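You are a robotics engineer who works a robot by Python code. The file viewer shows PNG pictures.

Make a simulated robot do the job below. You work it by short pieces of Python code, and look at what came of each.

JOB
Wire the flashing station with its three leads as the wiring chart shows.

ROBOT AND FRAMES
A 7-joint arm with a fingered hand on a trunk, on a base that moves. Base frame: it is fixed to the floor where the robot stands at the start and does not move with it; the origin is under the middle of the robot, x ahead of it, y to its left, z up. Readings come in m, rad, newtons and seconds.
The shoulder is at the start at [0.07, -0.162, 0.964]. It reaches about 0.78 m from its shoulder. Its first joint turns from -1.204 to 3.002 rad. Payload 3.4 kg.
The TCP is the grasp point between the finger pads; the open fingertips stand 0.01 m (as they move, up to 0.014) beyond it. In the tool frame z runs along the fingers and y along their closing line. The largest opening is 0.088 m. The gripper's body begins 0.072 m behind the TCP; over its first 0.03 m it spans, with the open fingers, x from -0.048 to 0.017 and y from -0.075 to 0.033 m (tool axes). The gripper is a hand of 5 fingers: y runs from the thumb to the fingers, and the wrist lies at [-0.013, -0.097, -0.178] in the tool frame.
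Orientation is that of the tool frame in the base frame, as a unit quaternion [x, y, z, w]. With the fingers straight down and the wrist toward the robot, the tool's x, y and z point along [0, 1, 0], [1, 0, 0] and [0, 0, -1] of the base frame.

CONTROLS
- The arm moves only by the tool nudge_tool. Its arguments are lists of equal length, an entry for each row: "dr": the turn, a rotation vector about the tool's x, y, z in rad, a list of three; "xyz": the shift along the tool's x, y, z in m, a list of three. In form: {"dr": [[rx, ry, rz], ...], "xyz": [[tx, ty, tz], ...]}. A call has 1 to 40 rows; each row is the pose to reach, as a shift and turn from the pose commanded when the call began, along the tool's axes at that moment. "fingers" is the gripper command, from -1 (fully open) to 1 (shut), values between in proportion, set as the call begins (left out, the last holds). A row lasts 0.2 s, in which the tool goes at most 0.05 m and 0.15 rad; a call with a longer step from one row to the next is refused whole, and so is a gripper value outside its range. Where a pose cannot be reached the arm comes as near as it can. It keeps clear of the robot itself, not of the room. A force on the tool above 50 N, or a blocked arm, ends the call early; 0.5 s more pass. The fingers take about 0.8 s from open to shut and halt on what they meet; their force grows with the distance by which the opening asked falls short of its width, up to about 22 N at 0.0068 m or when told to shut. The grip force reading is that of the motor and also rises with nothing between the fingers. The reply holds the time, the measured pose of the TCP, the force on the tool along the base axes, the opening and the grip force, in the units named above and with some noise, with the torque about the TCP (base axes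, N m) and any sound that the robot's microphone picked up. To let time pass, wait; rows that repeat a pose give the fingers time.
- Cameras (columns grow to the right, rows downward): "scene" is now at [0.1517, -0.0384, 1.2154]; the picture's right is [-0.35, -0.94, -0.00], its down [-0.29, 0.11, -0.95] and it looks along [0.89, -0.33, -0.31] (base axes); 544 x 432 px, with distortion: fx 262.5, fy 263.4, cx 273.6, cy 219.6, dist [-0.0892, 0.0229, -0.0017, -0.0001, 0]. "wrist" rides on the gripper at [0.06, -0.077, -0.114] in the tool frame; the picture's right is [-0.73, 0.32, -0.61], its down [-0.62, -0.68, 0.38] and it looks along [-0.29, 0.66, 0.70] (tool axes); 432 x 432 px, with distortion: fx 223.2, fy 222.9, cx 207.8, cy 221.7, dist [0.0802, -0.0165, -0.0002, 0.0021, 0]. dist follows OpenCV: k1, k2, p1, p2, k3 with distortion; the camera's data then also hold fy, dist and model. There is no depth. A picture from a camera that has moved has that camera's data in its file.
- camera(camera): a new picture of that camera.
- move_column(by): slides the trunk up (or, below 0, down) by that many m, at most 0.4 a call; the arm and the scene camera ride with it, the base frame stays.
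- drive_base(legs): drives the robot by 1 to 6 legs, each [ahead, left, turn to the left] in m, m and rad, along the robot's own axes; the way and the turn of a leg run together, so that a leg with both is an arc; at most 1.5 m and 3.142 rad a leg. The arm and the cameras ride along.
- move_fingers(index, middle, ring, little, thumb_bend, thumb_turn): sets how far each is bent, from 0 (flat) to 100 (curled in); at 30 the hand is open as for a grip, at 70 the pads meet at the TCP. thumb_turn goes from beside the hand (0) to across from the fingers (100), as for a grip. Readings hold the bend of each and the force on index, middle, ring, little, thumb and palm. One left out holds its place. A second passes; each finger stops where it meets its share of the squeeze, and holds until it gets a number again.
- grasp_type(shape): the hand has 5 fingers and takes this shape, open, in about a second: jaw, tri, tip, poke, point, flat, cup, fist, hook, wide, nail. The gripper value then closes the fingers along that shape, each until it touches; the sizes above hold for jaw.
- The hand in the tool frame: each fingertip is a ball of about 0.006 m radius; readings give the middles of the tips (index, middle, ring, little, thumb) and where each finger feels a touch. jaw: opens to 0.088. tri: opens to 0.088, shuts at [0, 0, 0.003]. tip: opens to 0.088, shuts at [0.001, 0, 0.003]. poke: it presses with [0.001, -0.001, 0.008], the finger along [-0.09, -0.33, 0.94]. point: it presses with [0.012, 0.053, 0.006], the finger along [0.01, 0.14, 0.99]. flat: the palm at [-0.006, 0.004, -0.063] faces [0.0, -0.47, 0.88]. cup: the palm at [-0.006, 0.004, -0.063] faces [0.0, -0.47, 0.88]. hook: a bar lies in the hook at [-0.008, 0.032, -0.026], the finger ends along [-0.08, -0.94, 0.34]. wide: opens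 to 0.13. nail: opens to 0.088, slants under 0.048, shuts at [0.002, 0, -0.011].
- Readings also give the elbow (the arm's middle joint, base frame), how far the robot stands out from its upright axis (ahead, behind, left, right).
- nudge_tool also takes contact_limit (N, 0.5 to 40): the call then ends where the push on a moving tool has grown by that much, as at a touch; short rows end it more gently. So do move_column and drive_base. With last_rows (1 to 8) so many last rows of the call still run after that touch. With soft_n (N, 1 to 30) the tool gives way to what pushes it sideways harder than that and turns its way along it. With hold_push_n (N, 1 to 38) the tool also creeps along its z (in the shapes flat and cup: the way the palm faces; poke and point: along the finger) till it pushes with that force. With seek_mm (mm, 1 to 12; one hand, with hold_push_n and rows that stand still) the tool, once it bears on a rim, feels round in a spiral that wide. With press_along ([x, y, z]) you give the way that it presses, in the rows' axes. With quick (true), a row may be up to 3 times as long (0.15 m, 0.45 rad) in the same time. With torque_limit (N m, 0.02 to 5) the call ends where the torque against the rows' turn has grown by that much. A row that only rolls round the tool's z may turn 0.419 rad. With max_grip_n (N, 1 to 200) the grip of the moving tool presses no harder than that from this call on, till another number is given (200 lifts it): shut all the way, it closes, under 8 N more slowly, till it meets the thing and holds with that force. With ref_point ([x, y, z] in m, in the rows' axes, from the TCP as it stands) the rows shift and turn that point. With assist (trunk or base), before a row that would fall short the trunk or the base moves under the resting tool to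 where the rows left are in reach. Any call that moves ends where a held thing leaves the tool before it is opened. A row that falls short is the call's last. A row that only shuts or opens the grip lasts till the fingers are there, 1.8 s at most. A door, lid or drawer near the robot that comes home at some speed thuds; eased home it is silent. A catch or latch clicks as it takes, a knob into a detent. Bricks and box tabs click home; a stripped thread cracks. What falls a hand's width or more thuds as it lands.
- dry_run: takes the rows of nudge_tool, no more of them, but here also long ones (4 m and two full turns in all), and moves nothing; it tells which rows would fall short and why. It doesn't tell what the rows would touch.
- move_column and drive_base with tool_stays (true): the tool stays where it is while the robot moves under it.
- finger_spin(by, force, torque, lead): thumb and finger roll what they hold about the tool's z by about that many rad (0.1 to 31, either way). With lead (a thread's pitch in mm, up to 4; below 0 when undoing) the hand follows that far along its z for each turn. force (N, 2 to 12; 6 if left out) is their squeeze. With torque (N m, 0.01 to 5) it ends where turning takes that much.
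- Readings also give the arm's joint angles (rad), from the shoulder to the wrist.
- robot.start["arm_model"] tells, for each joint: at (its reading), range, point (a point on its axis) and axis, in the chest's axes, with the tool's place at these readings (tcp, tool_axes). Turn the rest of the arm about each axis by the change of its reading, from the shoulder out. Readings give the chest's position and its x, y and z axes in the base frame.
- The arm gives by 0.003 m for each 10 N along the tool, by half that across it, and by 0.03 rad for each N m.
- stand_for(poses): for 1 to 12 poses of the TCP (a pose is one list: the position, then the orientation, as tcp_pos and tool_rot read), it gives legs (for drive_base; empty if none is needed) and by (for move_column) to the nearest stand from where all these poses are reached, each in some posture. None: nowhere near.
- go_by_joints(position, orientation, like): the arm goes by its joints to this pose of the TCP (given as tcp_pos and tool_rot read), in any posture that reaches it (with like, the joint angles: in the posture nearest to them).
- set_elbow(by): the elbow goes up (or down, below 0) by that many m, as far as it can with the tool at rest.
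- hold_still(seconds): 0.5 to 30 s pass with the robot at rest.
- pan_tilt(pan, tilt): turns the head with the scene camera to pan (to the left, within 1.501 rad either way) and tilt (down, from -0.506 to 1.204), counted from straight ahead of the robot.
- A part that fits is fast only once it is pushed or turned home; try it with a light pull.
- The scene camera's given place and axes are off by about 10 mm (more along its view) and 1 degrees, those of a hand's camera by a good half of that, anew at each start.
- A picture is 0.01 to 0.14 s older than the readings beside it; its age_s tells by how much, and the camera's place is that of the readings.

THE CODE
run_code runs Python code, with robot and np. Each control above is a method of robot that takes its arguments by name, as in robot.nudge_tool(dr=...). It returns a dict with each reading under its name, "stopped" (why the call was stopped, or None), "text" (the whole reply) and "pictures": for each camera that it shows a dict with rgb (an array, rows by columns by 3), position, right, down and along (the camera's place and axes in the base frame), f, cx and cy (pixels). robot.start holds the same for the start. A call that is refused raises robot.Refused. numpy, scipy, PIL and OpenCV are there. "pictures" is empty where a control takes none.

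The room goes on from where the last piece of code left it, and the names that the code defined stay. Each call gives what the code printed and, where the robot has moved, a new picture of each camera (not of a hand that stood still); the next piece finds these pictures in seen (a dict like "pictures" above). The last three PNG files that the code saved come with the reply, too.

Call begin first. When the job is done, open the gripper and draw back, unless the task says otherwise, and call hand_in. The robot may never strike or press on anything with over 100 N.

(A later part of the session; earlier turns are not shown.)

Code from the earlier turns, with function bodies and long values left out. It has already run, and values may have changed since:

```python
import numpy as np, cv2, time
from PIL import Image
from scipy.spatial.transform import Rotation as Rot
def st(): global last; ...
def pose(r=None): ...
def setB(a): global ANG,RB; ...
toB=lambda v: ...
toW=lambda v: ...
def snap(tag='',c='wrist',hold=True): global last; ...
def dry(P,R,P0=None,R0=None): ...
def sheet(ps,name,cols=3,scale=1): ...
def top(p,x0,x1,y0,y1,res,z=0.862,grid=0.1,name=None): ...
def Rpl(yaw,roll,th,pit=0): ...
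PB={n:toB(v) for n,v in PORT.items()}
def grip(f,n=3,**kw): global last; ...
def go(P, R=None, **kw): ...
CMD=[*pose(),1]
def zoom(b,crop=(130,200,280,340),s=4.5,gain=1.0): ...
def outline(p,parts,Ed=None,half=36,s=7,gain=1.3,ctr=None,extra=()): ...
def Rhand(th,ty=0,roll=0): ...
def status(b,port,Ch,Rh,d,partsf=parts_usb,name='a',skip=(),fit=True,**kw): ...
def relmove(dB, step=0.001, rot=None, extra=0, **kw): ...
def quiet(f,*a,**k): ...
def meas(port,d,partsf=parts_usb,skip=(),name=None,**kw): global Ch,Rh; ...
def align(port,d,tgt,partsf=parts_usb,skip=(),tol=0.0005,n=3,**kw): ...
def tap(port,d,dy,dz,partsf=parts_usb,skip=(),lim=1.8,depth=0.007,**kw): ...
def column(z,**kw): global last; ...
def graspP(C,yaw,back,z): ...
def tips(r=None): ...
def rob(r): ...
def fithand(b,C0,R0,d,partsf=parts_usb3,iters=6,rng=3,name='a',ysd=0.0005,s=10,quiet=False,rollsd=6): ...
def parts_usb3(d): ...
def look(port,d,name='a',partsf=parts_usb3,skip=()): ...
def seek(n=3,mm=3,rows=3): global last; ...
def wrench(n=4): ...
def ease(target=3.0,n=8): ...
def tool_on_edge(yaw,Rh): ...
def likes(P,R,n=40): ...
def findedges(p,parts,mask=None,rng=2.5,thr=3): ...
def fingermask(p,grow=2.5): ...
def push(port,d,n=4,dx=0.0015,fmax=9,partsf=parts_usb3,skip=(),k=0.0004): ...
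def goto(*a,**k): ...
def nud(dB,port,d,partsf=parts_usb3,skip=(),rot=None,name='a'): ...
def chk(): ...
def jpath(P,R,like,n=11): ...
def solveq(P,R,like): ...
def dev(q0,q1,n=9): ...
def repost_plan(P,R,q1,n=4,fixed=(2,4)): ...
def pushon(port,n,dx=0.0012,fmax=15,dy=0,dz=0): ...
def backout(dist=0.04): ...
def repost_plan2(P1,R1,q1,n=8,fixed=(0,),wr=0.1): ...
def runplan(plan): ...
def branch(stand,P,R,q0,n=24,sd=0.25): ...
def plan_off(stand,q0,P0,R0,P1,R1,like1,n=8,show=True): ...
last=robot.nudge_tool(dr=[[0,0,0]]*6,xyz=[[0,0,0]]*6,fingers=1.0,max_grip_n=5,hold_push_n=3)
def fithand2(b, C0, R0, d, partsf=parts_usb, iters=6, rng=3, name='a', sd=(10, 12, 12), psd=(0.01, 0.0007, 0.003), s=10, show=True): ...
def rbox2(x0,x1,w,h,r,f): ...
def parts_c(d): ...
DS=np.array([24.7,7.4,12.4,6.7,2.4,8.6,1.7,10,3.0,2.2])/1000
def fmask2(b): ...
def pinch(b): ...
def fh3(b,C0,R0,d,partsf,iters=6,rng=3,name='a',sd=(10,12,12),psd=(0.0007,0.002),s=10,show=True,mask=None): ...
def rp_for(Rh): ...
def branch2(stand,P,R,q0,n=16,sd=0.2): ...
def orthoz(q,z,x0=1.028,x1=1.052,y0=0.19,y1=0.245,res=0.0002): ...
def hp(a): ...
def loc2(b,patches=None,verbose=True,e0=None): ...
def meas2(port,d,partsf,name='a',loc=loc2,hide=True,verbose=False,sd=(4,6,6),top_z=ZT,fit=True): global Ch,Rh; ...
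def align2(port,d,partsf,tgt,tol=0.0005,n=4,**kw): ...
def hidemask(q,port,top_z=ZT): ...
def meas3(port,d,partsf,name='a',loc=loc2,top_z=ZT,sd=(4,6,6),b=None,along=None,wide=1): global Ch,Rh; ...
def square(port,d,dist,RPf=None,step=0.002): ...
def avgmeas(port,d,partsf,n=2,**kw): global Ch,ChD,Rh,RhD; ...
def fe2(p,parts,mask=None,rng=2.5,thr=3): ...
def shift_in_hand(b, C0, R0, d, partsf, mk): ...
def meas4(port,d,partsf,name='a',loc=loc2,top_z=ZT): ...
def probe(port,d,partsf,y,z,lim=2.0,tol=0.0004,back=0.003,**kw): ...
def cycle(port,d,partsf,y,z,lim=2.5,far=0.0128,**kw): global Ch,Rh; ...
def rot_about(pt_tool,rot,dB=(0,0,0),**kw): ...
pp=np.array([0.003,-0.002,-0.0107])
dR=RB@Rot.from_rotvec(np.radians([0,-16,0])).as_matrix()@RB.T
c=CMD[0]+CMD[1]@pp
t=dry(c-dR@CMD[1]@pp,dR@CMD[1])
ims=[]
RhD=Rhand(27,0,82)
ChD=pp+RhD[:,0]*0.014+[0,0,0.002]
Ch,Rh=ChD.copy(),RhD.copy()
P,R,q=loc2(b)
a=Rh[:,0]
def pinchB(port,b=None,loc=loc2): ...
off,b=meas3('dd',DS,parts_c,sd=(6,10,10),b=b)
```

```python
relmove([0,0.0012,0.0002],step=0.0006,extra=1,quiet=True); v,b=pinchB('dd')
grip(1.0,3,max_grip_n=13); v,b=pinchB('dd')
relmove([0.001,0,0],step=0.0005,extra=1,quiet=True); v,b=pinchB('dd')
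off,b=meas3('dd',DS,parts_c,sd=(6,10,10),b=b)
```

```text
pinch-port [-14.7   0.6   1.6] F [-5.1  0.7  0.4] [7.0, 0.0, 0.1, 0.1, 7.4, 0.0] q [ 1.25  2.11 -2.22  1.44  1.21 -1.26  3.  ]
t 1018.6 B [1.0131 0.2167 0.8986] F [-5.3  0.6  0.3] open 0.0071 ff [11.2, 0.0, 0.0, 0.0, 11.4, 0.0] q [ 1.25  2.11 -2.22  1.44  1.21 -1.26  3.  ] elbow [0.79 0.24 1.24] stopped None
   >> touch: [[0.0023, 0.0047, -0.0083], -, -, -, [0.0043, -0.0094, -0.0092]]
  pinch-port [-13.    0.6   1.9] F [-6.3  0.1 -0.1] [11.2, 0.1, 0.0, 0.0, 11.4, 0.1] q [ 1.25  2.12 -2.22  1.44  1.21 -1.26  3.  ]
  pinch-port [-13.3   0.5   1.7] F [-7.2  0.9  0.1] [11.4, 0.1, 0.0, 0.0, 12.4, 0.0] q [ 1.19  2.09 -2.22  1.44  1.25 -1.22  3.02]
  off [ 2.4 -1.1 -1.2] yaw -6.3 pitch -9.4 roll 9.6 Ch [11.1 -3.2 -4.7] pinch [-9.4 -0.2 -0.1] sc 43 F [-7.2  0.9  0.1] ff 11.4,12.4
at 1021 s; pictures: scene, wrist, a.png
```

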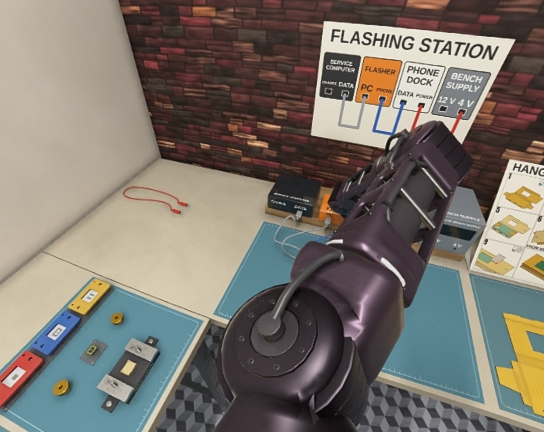

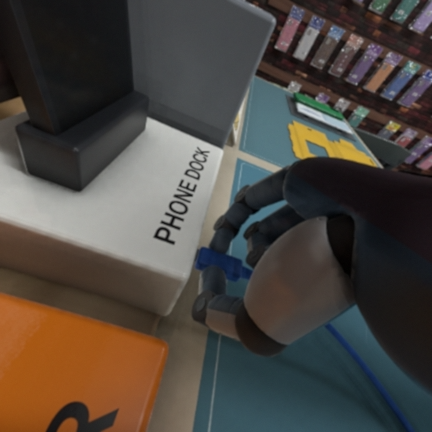

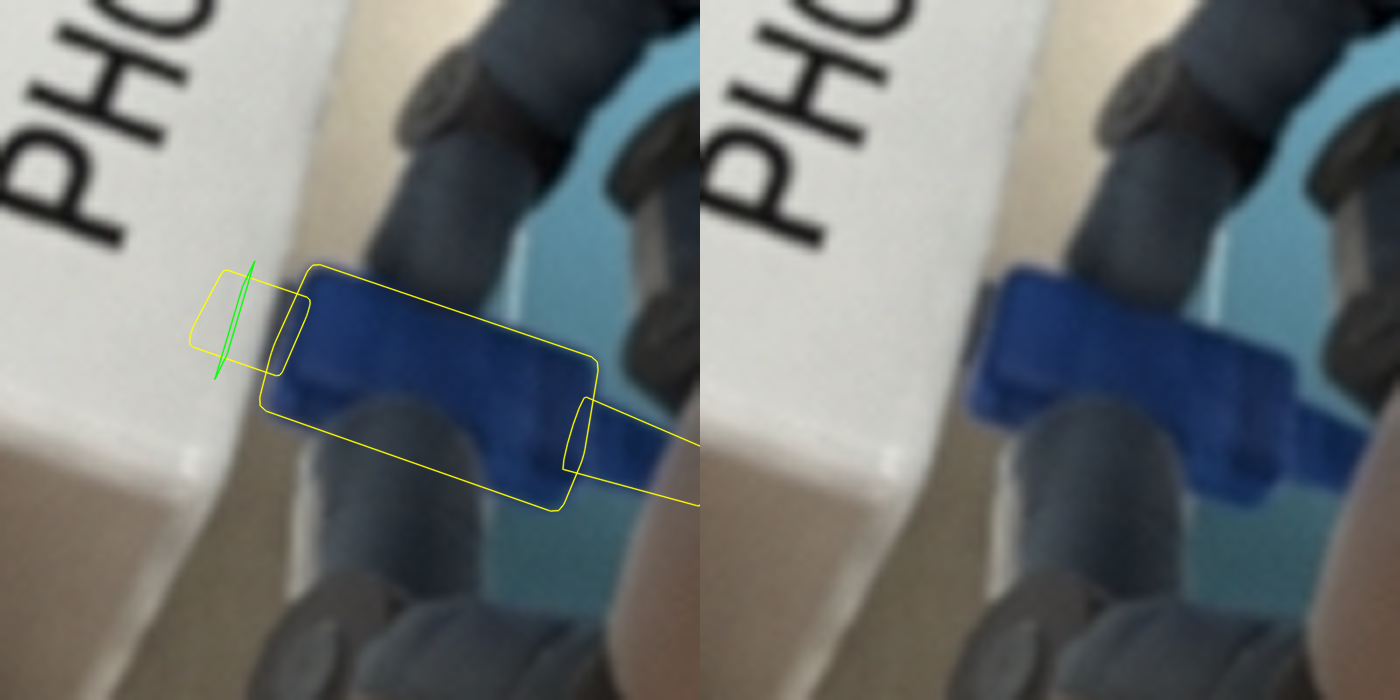

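```python
grip(1.0,3,max_grip_n=18); v,b=pinchB('dd'); ims=[zoom(b,(160,215,260,305),6,1.3)]
for k in range(3):
    r=goto(CMD[0]+toW([0.001,0,0]),CMD[1],step=0.0005,extra=1,quiet=True); v,b=pinchB('dd'); ims.append(zoom(b,(160,215,260,305),6,1.3))
    print(last['touch'],[l for l in (r['text']+'\n'+last['text']).split('\n') if 'heard' in l])
    F=toB(last['mean force'])
    if 'heard' in r['text'] or -F[0]>13 or max(abs(F[1]),abs(F[2]))>4: break
sheet(ims,'a',2)
```

```text
t 1021.3 B [1.0139 0.2201 0.8978] F [-6.1  2.3 -0. ] open 0.0068 ff [14.9, 0.1, 0.0, 0.1, 17.9, 0.0] q [ 1.19  2.09 -2.22  1.44  1.25 -1.22  3.02] elbow [0.8  0.25 1.24] stopped None
   >> touch: [[0.0013, 0.0027, -0.0091], -, -, -, [0.0044, -0.0088, -0.0078]]
  pinch-port [-12.9   2.9   1.6] F [-5.4  3.6 -0.3] [14.8, 0.0, 0.0, 0.0, 17.8, 0.0] q [ 1.19  2.09 -2.22  1.44  1.25 -1.22  3.02]
  pinch-port [-13.1   2.7   1.3] F [-7.   2.5 -1. ] [14.8, 0.0, 0.0, 0.0, 16.4, 0.0] q [ 1.19  2.09 -2.22  1.43  1.25 -1.22  3.02]
[[0.0002, 0.0027, -0.0096], None, None, None, [0.0041, -0.0091, -0.0075]] []
  pinch-port [-12.4   2.3   1.4] F [-7.8  2.6  0.9] [14.5, 0.1, 0.0, 0.1, 16.1, 0.1] q [ 1.19  2.09 -2.22  1.43  1.25 -1.22  3.01]
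[[0.0007, 0.0027, -0.009], None, None, None, [0.0033, -0.0087, -0.0097]] []
  pinch-port [-12.1   1.2   0.8] F [-8.8  1.3  0.3] [16.4, 0.0, 0.0, 0.1, 17.1, 0.0] q [ 1.2   2.08 -2.22  1.42  1.26 -1.22  3.01]
[[0.001, 0.0041, -0.0087], None, None, None, [0.0012, -0.0088, -0.0082]] []
at 1026 s; pictures: scene, wrist, a.png
```

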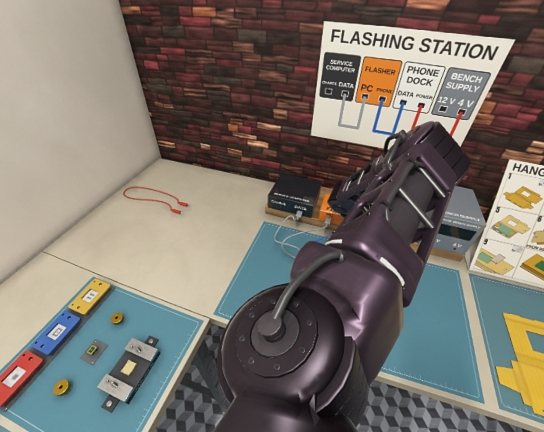

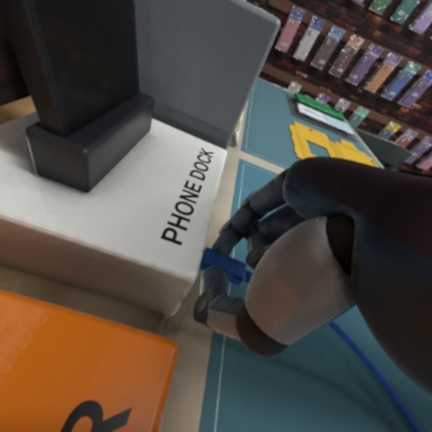

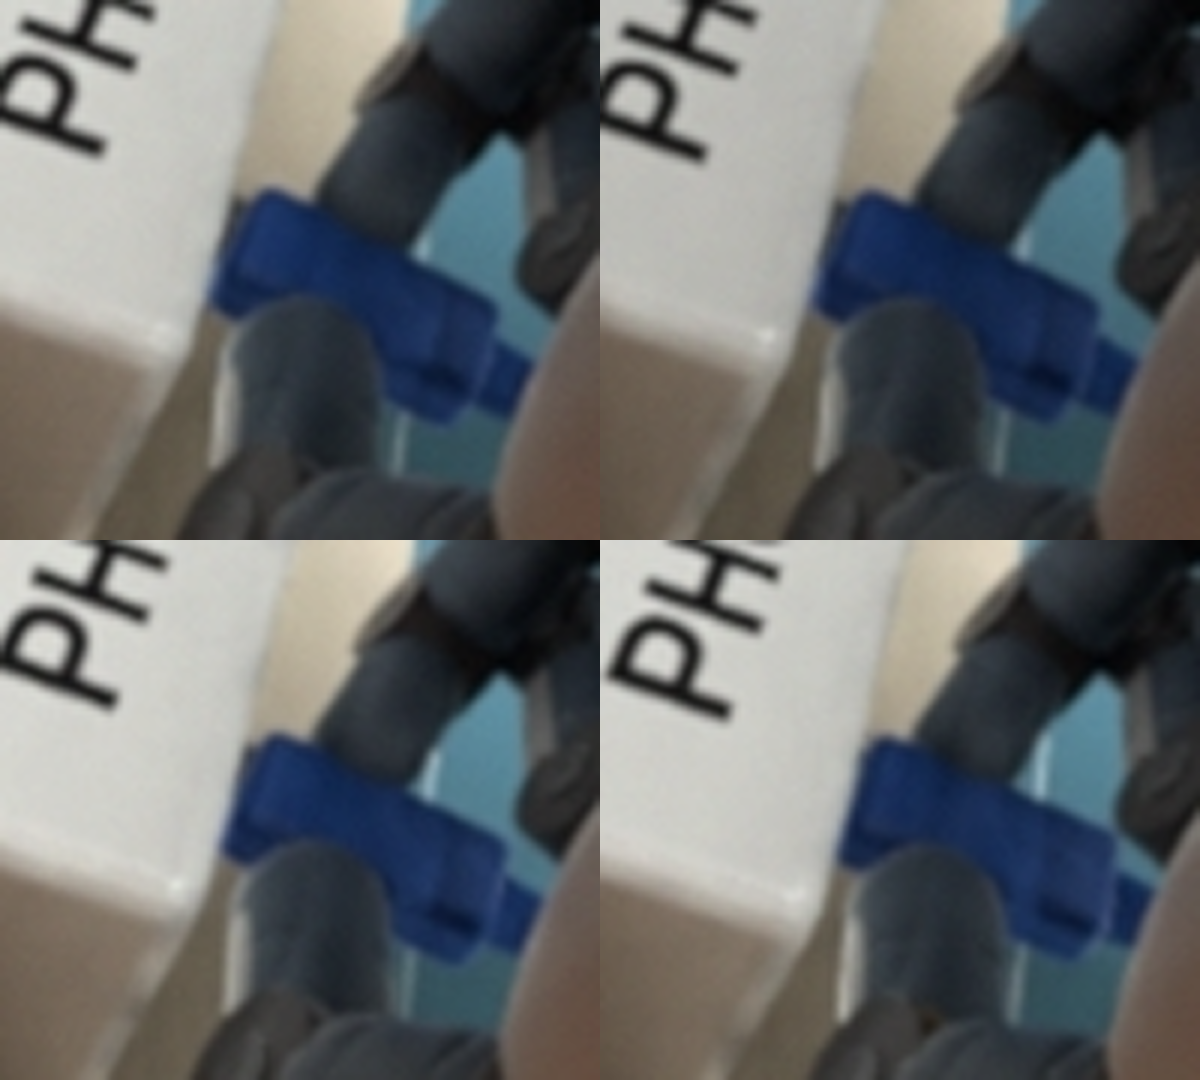

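```python
off,b=meas3('dd',DS,parts_c,sd=(6,10,10),b=b); P,R,q=loc2(b,verbose=False); print('cam',toB(q['position']))
im=top(q,0.99,1.04,0.195,0.245,0.00007,z=0.9066+0.0037,grid=None)
for X in (1.0268,1.0268-0.0067,1.0268-0.0067-0.0247): im[int(round((1.04-X)/0.00007)),::6]=(255,255,0)
for Y in (0.2197-0.0062,0.2197+0.0062): im[::6,int(round((0.245-Y)/0.00007))]=(255,255,0)
Image.fromarray(np.clip(im*1.3,0,255).astype(np.uint8)).save('b.png')
```

```text
off [ 3.  -1.3 -0.9] yaw -10.0 pitch -7.2 roll 10.0 Ch [ 9.1 -2.3 -5.6] pinch [-8.7  0.2 -0.1] sc 34 F [-8.8  1.3  0.3] ff 16.4,17.1
cam [1.0401 0.298  1.0058]
at 1026 s; pictures: a.png, b.png
```

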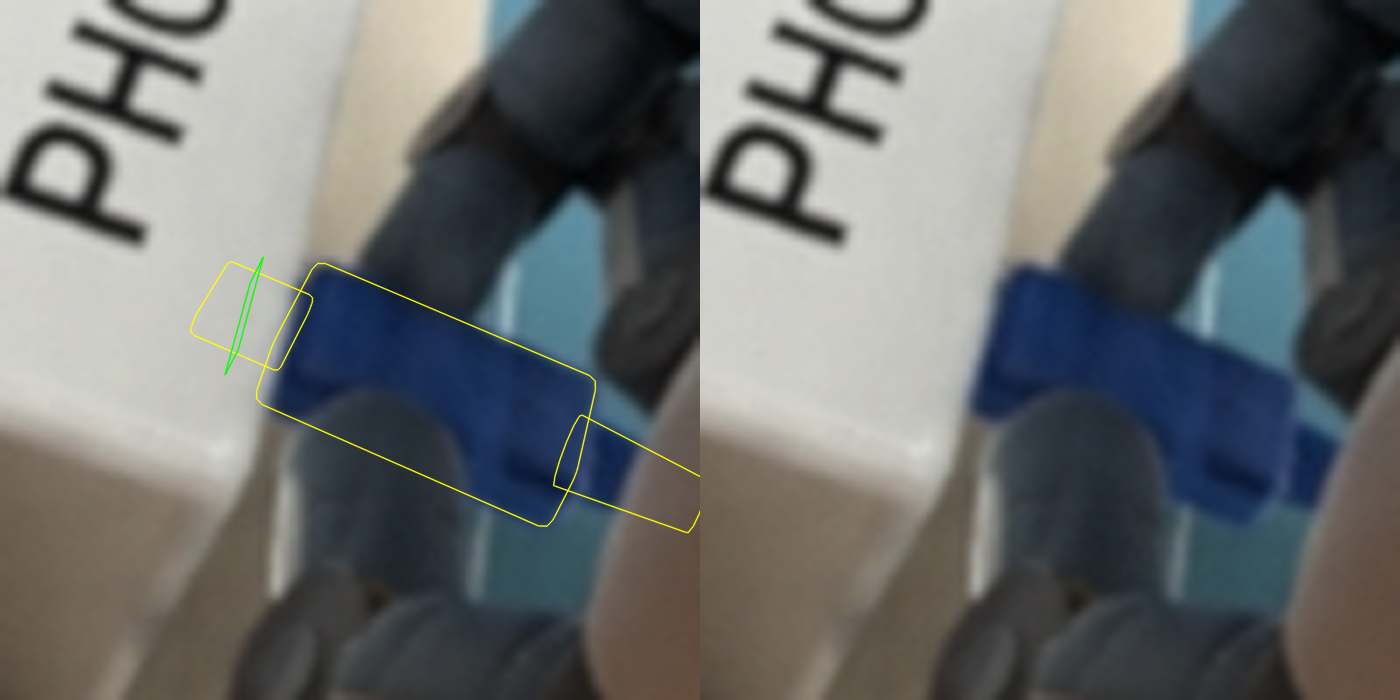

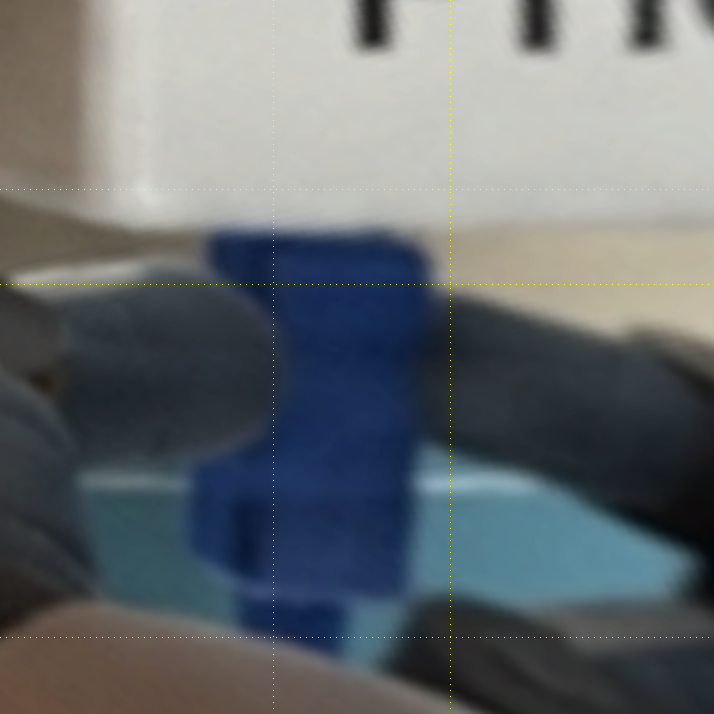

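```python
ims=[]
for k in range(3):
    r=goto(CMD[0]+toW([0.0009,-0.0006 if k<2 else 0,0.0002]),CMD[1],step=0.0005,extra=1,quiet=True); v,b=pinchB('dd'); ims.append(zoom(b,(160,215,260,305),6,1.3))
    print(last['touch'],[l for l in (r['text']+'\n'+last['text']).split('\n') if 'heard' in l])
    F=toB(last['mean force'])
    if 'heard' in r['text']+last['text'] or -F[0]>13 or max(abs(F[1]),abs(F[2]))>4: break
sheet(ims,'b',2)
off,b=meas3('dd',DS,parts_c,sd=(6,10,10),b=b)
```

```text
pinch-port [-11.8   0.7   1.1] F [-9.5  1.7 -0.4] [16.1, 0.1, 0.0, 0.0, 17.2, 0.1] q [ 1.2   2.08 -2.22  1.41  1.26 -1.22  3.  ]
[[0.0008, 0.0043, -0.0091], None, None, None, [0.0007, -0.009, -0.0078]] []
  pinch-port [-11.1   0.8   0.9] F [-10.2   2.    0.7] [16.3, 0.0, 0.0, 0.1, 17.7, 0.0] q [ 1.2   2.08 -2.22  1.41  1.26 -1.21  3.  ]
[[0.0018, 0.0038, -0.0089], None, None, None, [0.0011, -0.0092, -0.0074]] []
  pinch-port [-10.8   0.6   2.2] F [-9.9  2.   0.4] [14.9, 0.0, 0.1, 0.0, 16.5, 0.0] q [ 1.2   2.08 -2.22  1.41  1.26 -1.21  3.  ]
[[0.0019, 0.0043, -0.0108], None, None, None, [0.0005, -0.0078, -0.0089]] []
  off [ 3.6 -1.1 -1. ] yaw -6.6 pitch -7.5 roll 8.4 Ch [ 7.9 -2.3 -5.4] pinch [-8.1 -1.2  0.3] sc 32 F [-9.9  2.   0.4] ff 14.9,16.5
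at 1030 s; pictures: scene, wrist, b.png, a.png
```

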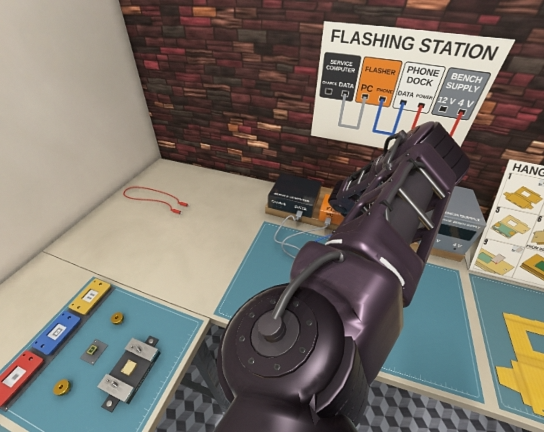

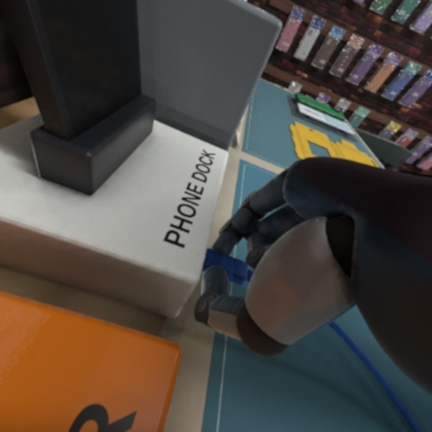

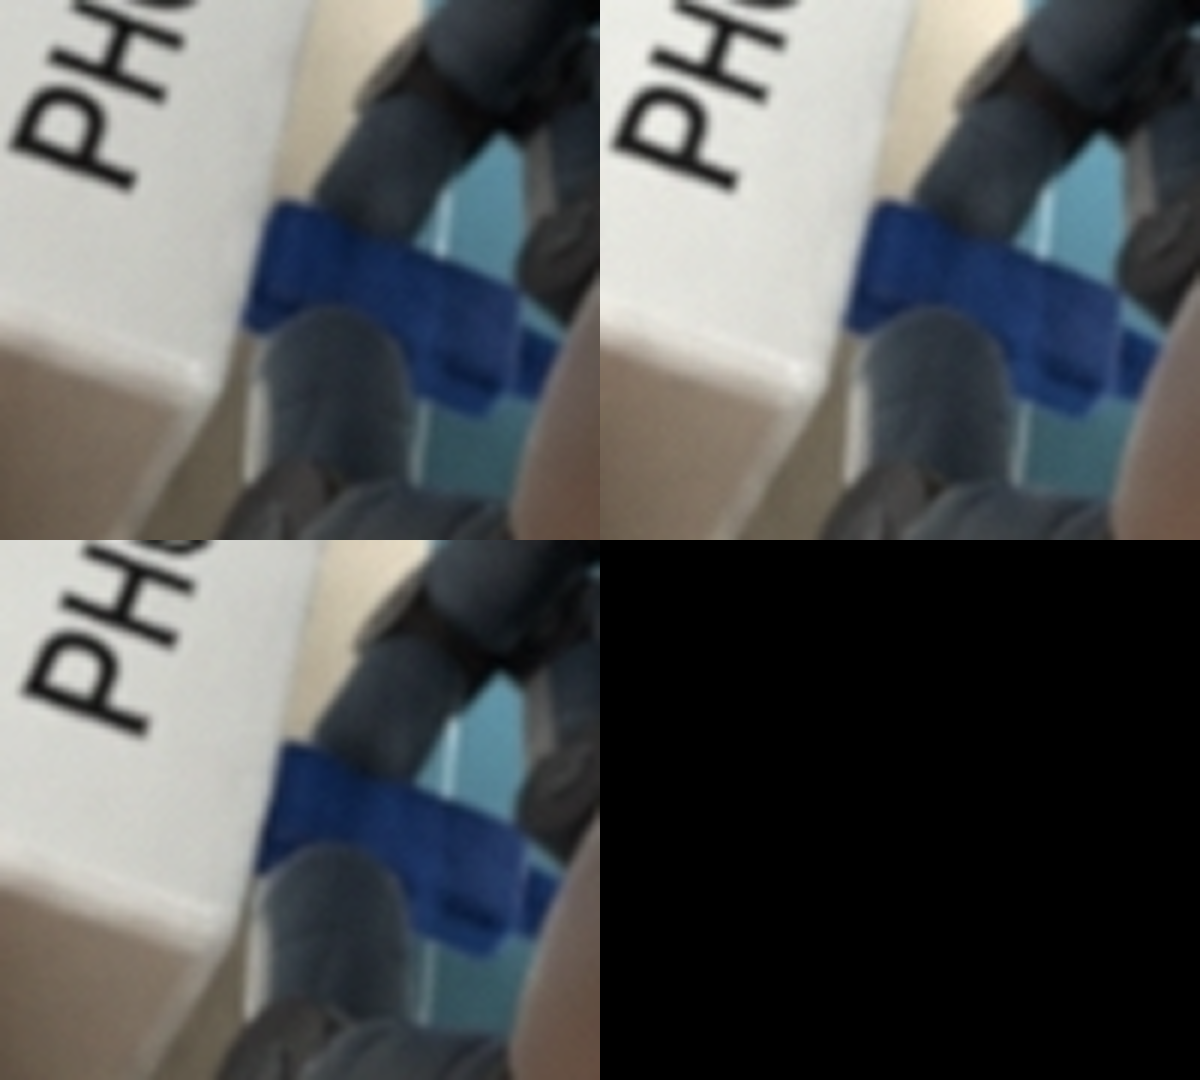

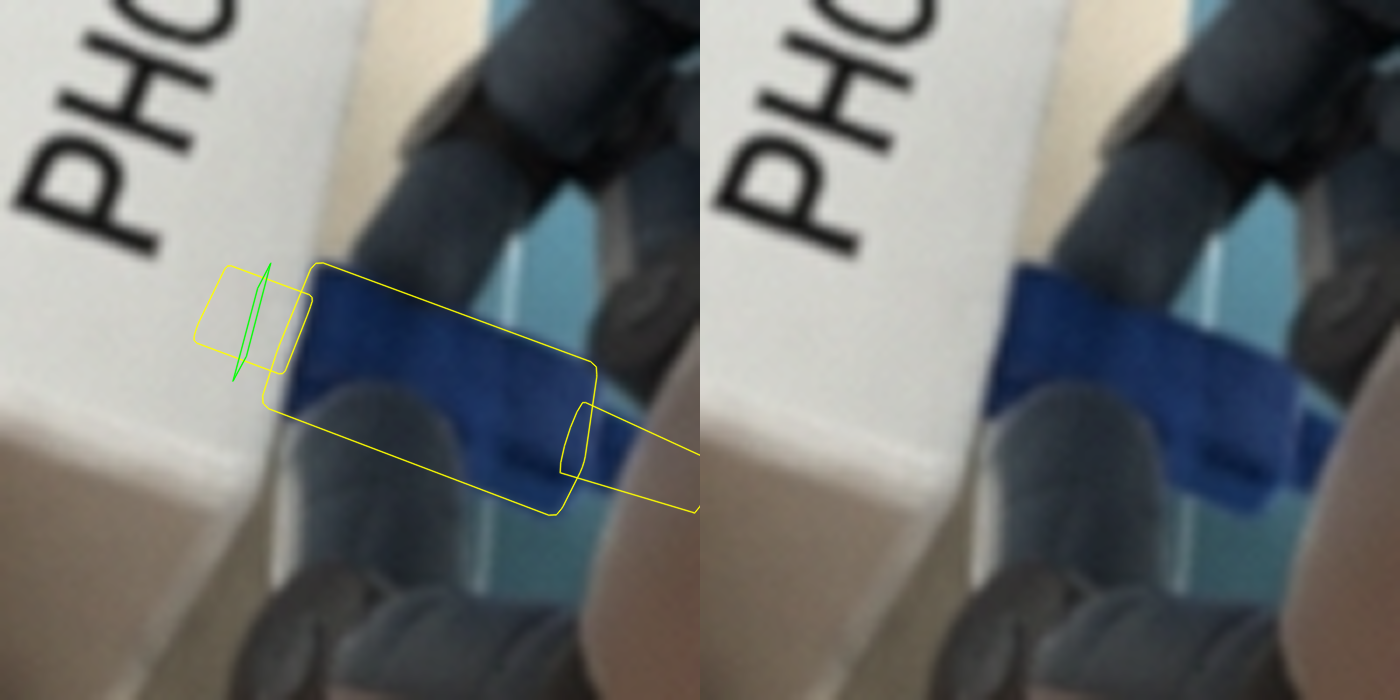

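```python
ease(3.0)
grip(1.0,3,max_grip_n=8); 
ease(0.7); v,b=pinchB('dd')
off,b=meas3('dd',DS,parts_c,sd=(6,10,10),b=b)
```

```text
t 1034.1 B [1.015  0.2189 0.8985] F [-2.6  1.9  0. ] open 0.006 ff [14.9, 0.0, 0.0, 0.0, 16.8, 0.1] q [ 1.19  2.09 -2.22  1.43  1.25 -1.22  3.01] elbow [0.8  0.25 1.25] stopped None
   >> touch: [[0.0017, 0.0042, -0.0103], -, -, -, [0.0025, -0.0094, -0.0096]]
t 1035.2 B [1.0149 0.218  0.8984] F [-3.6  2.2 -0.6] open 0.0064 ff [7.7, 0.1, 0.0, 0.0, 9.5, 0.1] q [ 1.19  2.09 -2.22  1.43  1.25 -1.22  3.01] elbow [0.8  0.25 1.25] stopped None
   >> touch: [[0.0029, 0.0042, -0.01], -, -, -, [0.0024, -0.0091, -0.0106]]
t 1038.0 B [1.0141 0.2173 0.8983] F [-0.3  2.6 -0.2] open 0.0065 ff [6.9, 0.0, 0.0, 0.1, 9.5, 0.1] q [ 1.19  2.09 -2.22  1.44  1.25 -1.22  3.02] elbow [0.8  0.25 1.25] stopped None
   >> touch: [[0.0027, 0.0029, -0.0102], -, -, -, [0.0037, -0.0096, -0.0099]]
  pinch-port [-12.3   0.5   1.8] F [0.3 2.4 0.1] [6.8, 0.0, 0.0, 0.0, 9.5, 0.0] q [ 1.19  2.09 -2.22  1.44  1.25 -1.22  3.02]
  off [ 3.5 -1.6 -1.2] yaw -8.3 pitch -7.3 roll 10.0 Ch [10.  -2.9 -4.8] pinch [-9.5 -0.9  0. ] sc 39 F [0.3 2.4 0.1] ff 6.8,9.5
at 1039 s; pictures: scene, wrist, a.png
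```

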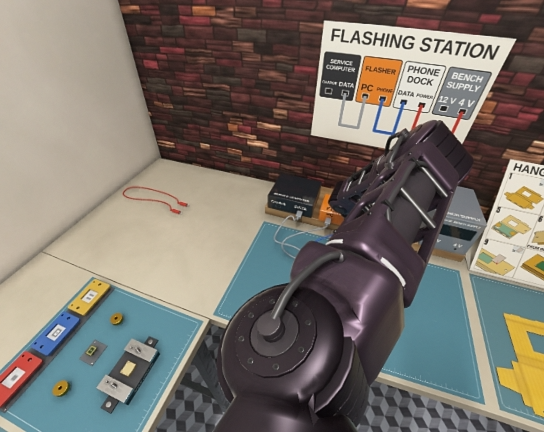

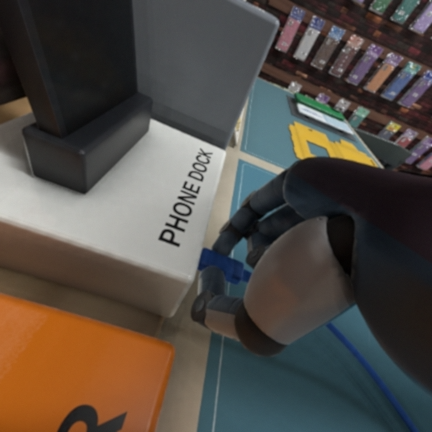

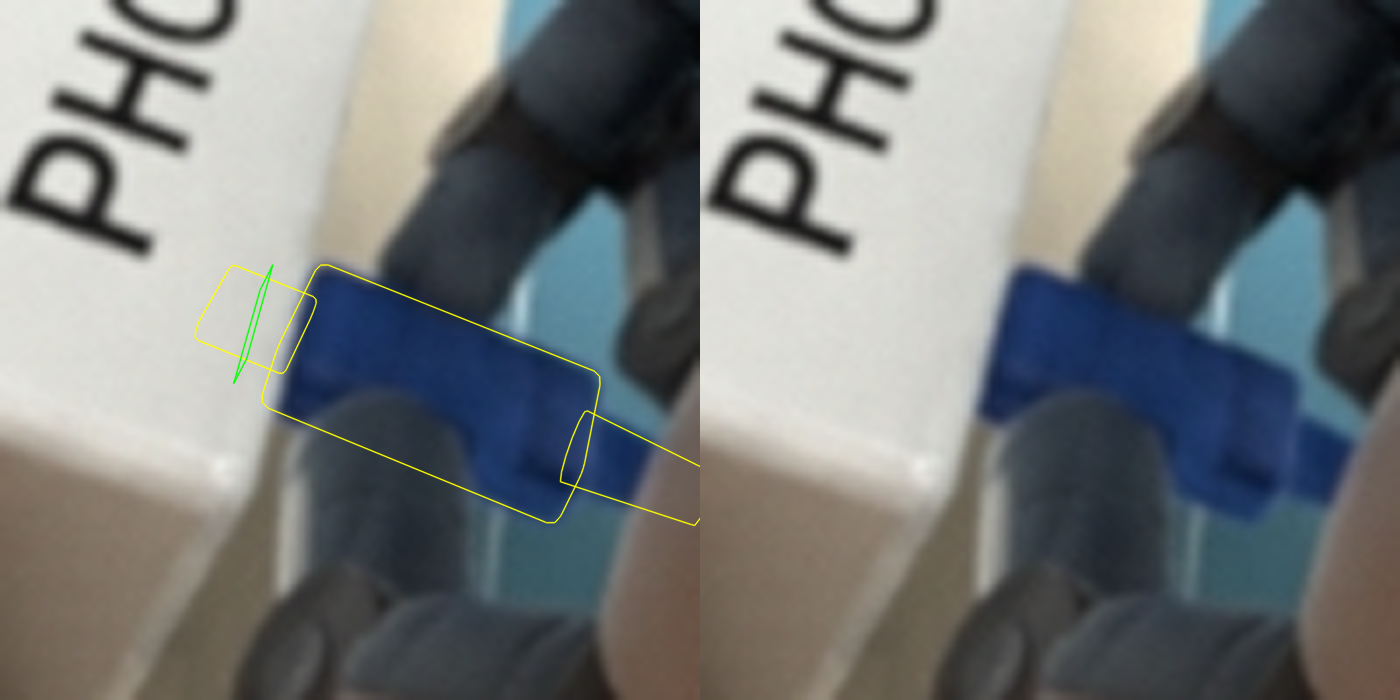

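```python
relmove([0,0.0012,0],step=0.0006,extra=1,quiet=True); st(); print(toB(last['mean force']))
grip(0.45,5,max_grip_n=200)
b1=snap('r1')
print(dry(toW(toB(CMD[0])+[-0.004,0,0.025]),RB@Rot.from_rotvec(np.radians([0,8,0])).as_matrix()@RB.T@CMD[1]))
sheet([zoom(b1,(150,205,270,315),7,1.3)],'a',1)
```

```text
[-0.4772  1.3596 -0.93  ]
t 1041.6 B [1.0153 0.2175 0.8993] F [-0.2  0.2  0.1] open 0.0249 ff [0.0, 0.0, 0.0, 0.0, 0.0, 0.0] q [ 1.18  2.09 -2.21  1.43  1.26 -1.22  3.02] elbow [0.8  0.25 1.24] stopped None
every row is in reach
fingertips at the last pose, as now bent (base frame): [[0.863, -0.552, 0.936], [0.873, -0.525, 0.959], [0.866, -0.511, 0.961], [0.86, -0.502, 0.965], [0.893, -0.528, 0.932]]
at 1042 s; pictures: scene, wrist, a.png
```

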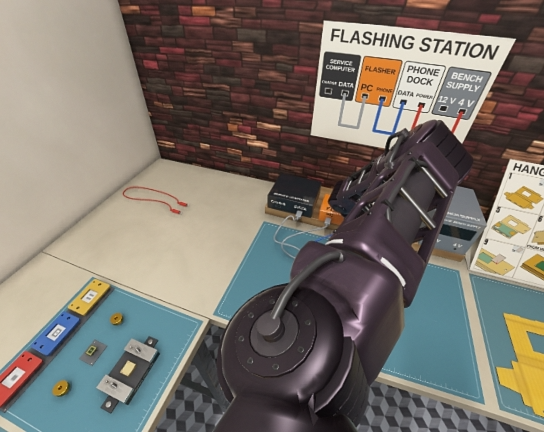

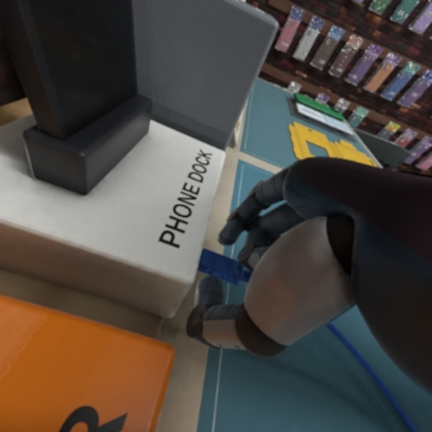

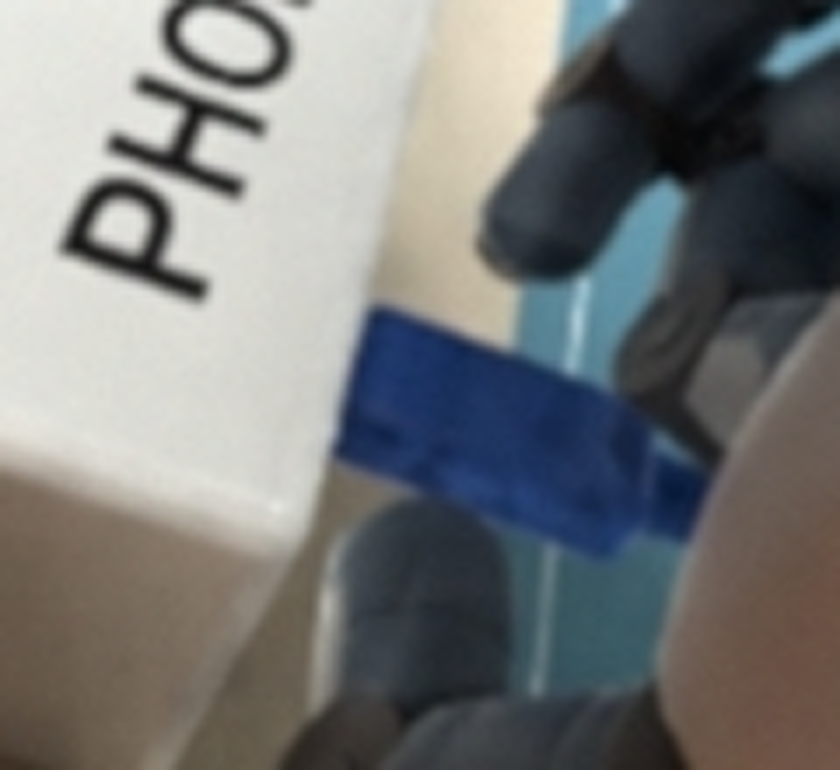

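```python
relmove([-0.003,0,0.028],step=0.004,rot=[0,8,0],contact_limit=2,extra=1)
b2=snap('r2')
relmove([-0.03,0,0.01],step=0.008,rot=[0,3,0],contact_limit=3,extra=1)
b3=snap('r3')
_,_,qa=loc2(b2); _,_,qb=loc2(b3)
sheet([outline(q,[],None,half=50,s=7,ctr=toW(PB['dd']+[-0.015,0,0])) for q in (qa,qb)],'a',2)
```

```text
t 1044.1 B [1.0122 0.2173 0.9265] F [ 0.   0.3 -1.5] open 0.0249 ff [0.1, 0.1, 0.0, 0.1, 0.0, 0.0] q [ 0.98  2.09 -2.07  1.39  1.48 -1.21  2.79] elbow [0.8  0.26 1.27] stopped None
t 1046.4 B [0.9796 0.218  0.9352] F [ 0.5 -0.2  0.7] open 0.0249 ff [0.1, 0.0, 0.0, 0.0, 0.0, 0.1] q [ 0.88  2.14 -2.    1.54  1.52 -1.21  2.82] elbow [0.79 0.26 1.29] stopped None
top feat 6 [0.97 0.96 0.95 0.94 0.98 0.98] shift B [ 0.1 -0.6 -0.1] left [-0.  -0.1 -0.  -0.  -0.   0.1  0.  -0.   0.   0.   0.   0.1]
top feat 6 [1.   0.99 0.99 0.98 0.99 0.98] shift B [ 0.9 -0.3 -0.2] left [ 0.  -0.  -0.1 -0.1  0.1  0.  -0.  -0.   0.   0.1 -0.1  0. ]
at 1047 s; pictures: scene, wrist, a.png
```

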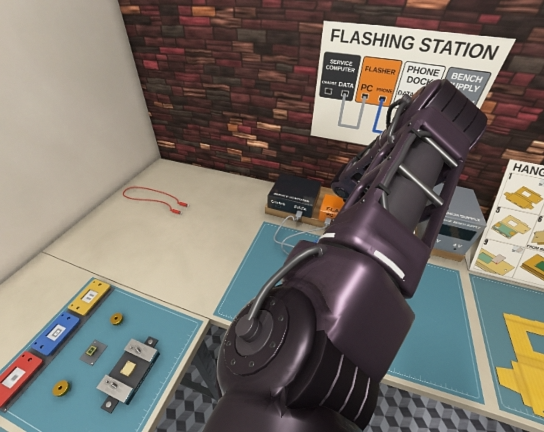

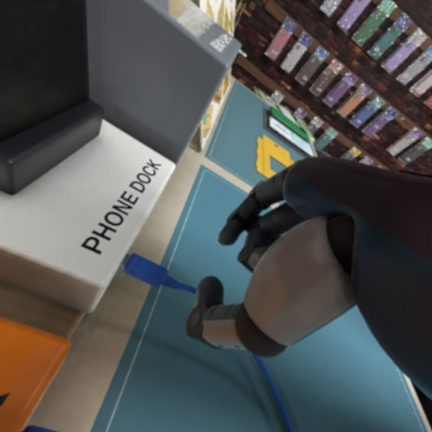

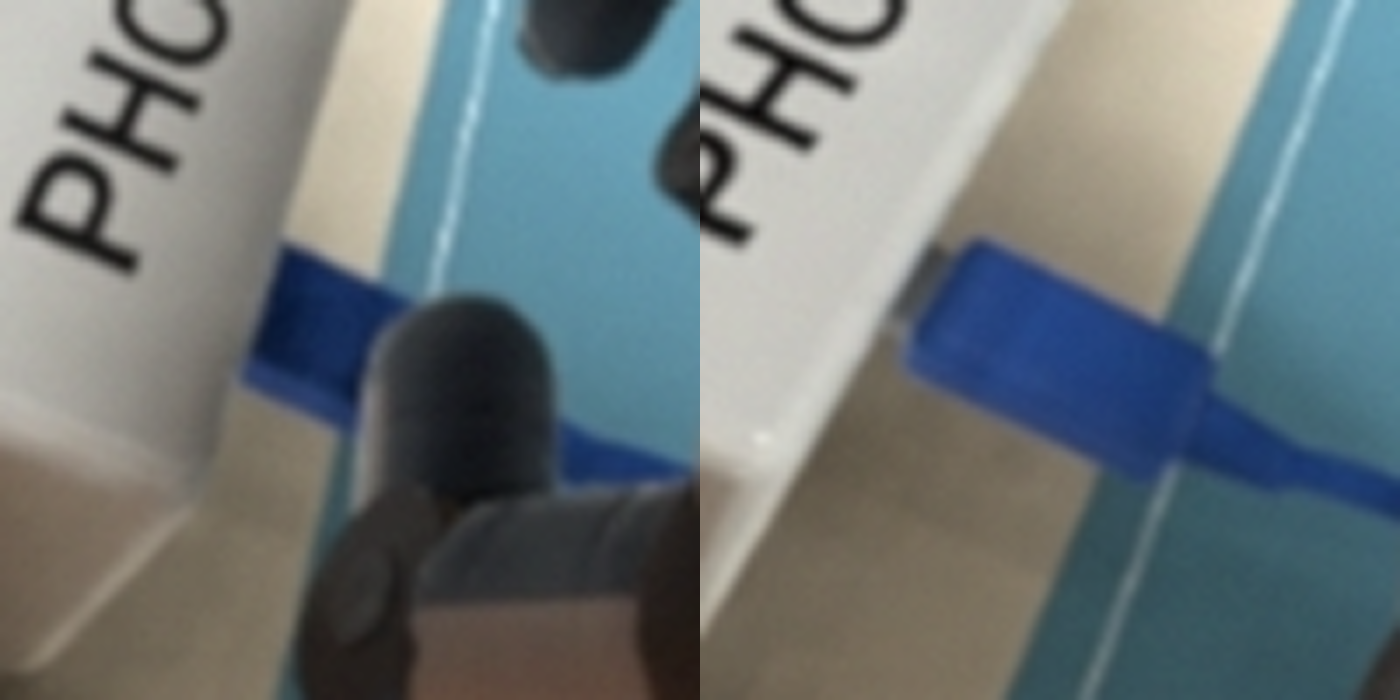

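```python
Rn=Rpl(0,-4,15); pp=np.array([0.002,-0.0008,-0.011])
tgt=PB['dd']+[-0.0032-0.0195,0.0002,0.0003]
Pn=tgt-toB(Rn@pp)
go(Pn+[0,0,0.02],Rn,step=0.006,extra=1,contact_limit=3)
def openmid(b): ft=np.array(b['r']['fingertips']); return (ft[0]+ft[4])/2+[0,0.0008,0]
b=snap('g'); P,R,q=loc2(b); v=toB(P+R@openmid(b))-tgt; print(v*1000,openmid(b))
relmove(-v+[0,0,0.008],step=0.003,extra=1,contact_limit=2,quiet=True)
b=snap('g'); P,R,q=loc2(b); v=toB(P+R@openmid(b))-tgt; print(v*1000)
relmove(-v,step=0.002,extra=1,contact_limit=2)
b=snap('g'); P,R,q=loc2(b); v=toB(P+R@openmid(b))-tgt; print(v*1000)
sheet([zoom(b,(150,205,270,315),7,1.3)],'a',1)
```

```text
t 1048.8 B [1.0049 0.2184 0.9147] F [0.1 1.9 0.4] open 0.0249 ff [0.1, 0.0, 0.1, 0.0, 0.1, 0.0] q [ 0.92  2.12 -2.1   1.5   1.42 -1.04  2.85] elbow [0.8  0.25 1.28] stopped None
top feat 6 [0.99 0.99 0.99 0.99 0.98 0.99] shift B [ 0.4 -0.6  0. ] left [-0.1 -0.1 -0.1 -0.1 -0.1  0.   0.1  0.1  0.1  0.1 -0.1  0. ]
[ 0.7386 -3.8194 19.7496] [ 0.0013  0.0009 -0.0112]
top feat 6 [0.99 0.99 0.99 0.98 0.99 0.99] shift B [ 0.8 -0.2 -0.5] left [ 0.  -0.  -0.1 -0.1 -0.1  0.  -0.  -0.1  0.   0.   0.1  0.3]
[ 0.5059 -0.1232  8.0984]
t 1052.6 B [1.0047 0.2217 0.8954] F [0.4 0.2 0.6] open 0.0249 ff [0.1, 0.1, 0.0, 0.0, 0.0, 0.0] q [ 0.95  2.06 -2.16  1.47  1.42 -1.01  2.88] elbow [0.8  0.27 1.27] stopped None
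top feat 6 [1.   0.99 0.99 0.99 0.99 0.98] shift B [ 0.  -0.6  0.2] left [-0.  -0.1  0.   0.  -0.1 -0.1  0.1 -0.  -0.   0.   0.   0.1]
[-0.1297  0.2461  0.5838]
at 1053 s; pictures: scene, wrist, a.png
```

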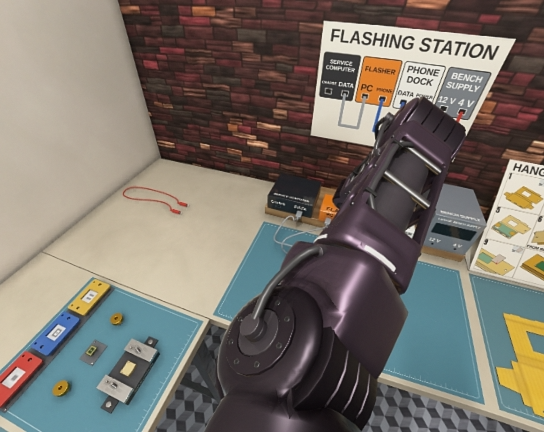

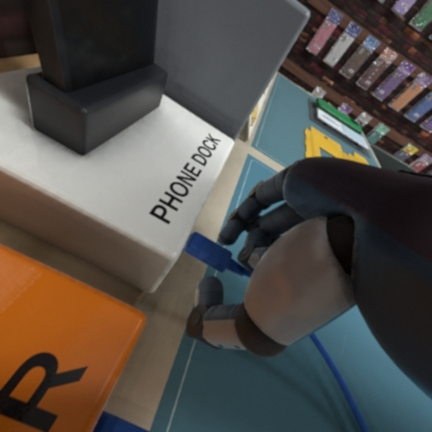

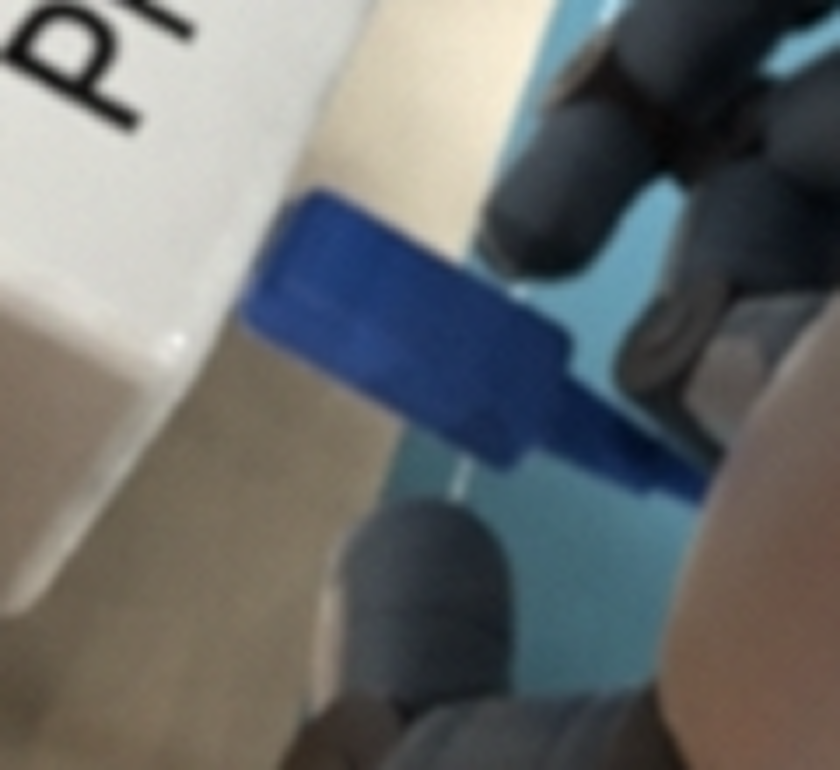

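```python
relmove([0.0008,-0.0005,-0.0003],step=0.001,extra=1,quiet=True)
grip(0.7,3); grip(1.0,5,max_grip_n=6); v,b=pinchB('dd'); print(last['touch'])
sheet([zoom(b,(150,205,270,315),7,1.3)],'a',1)
```

```text
t 1055.1 B [1.006  0.2192 0.8956] F [ 0.1 -0.  -0.1] open 0.0126 ff [0.1, 0.1, 0.0, 0.0, 0.2, 0.0] q [ 0.95  2.06 -2.17  1.46  1.42 -1.01  2.88] elbow [0.8  0.27 1.27] stopped None
t 1056.9 B [1.0059 0.2191 0.8954] F [-0.1 -0.2 -0.1] open 0.0091 ff [4.5, 0.0, 0.2, 0.1, 4.1, 0.0] q [ 0.95  2.06 -2.17  1.46  1.42 -1.01  2.88] elbow [0.8  0.27 1.27] stopped None
   >> touch: [[0.003, 0.0061, -0.0112], -, -, -, [0.0017, -0.006, -0.0112]]
  pinch-port [-20.6   0.6   0. ] F [-0.4 -0.5  0. ] [4.6, 0.0, 0.0, 0.0, 4.2, 0.0] q [ 0.95  2.06 -2.17  1.46  1.42 -1.01  2.88]
[[0.0023, 0.006, -0.0111], None, None, None, [0.0018, -0.0066, -0.0118]]
at 1057 s; pictures: scene, wrist, a.png
```

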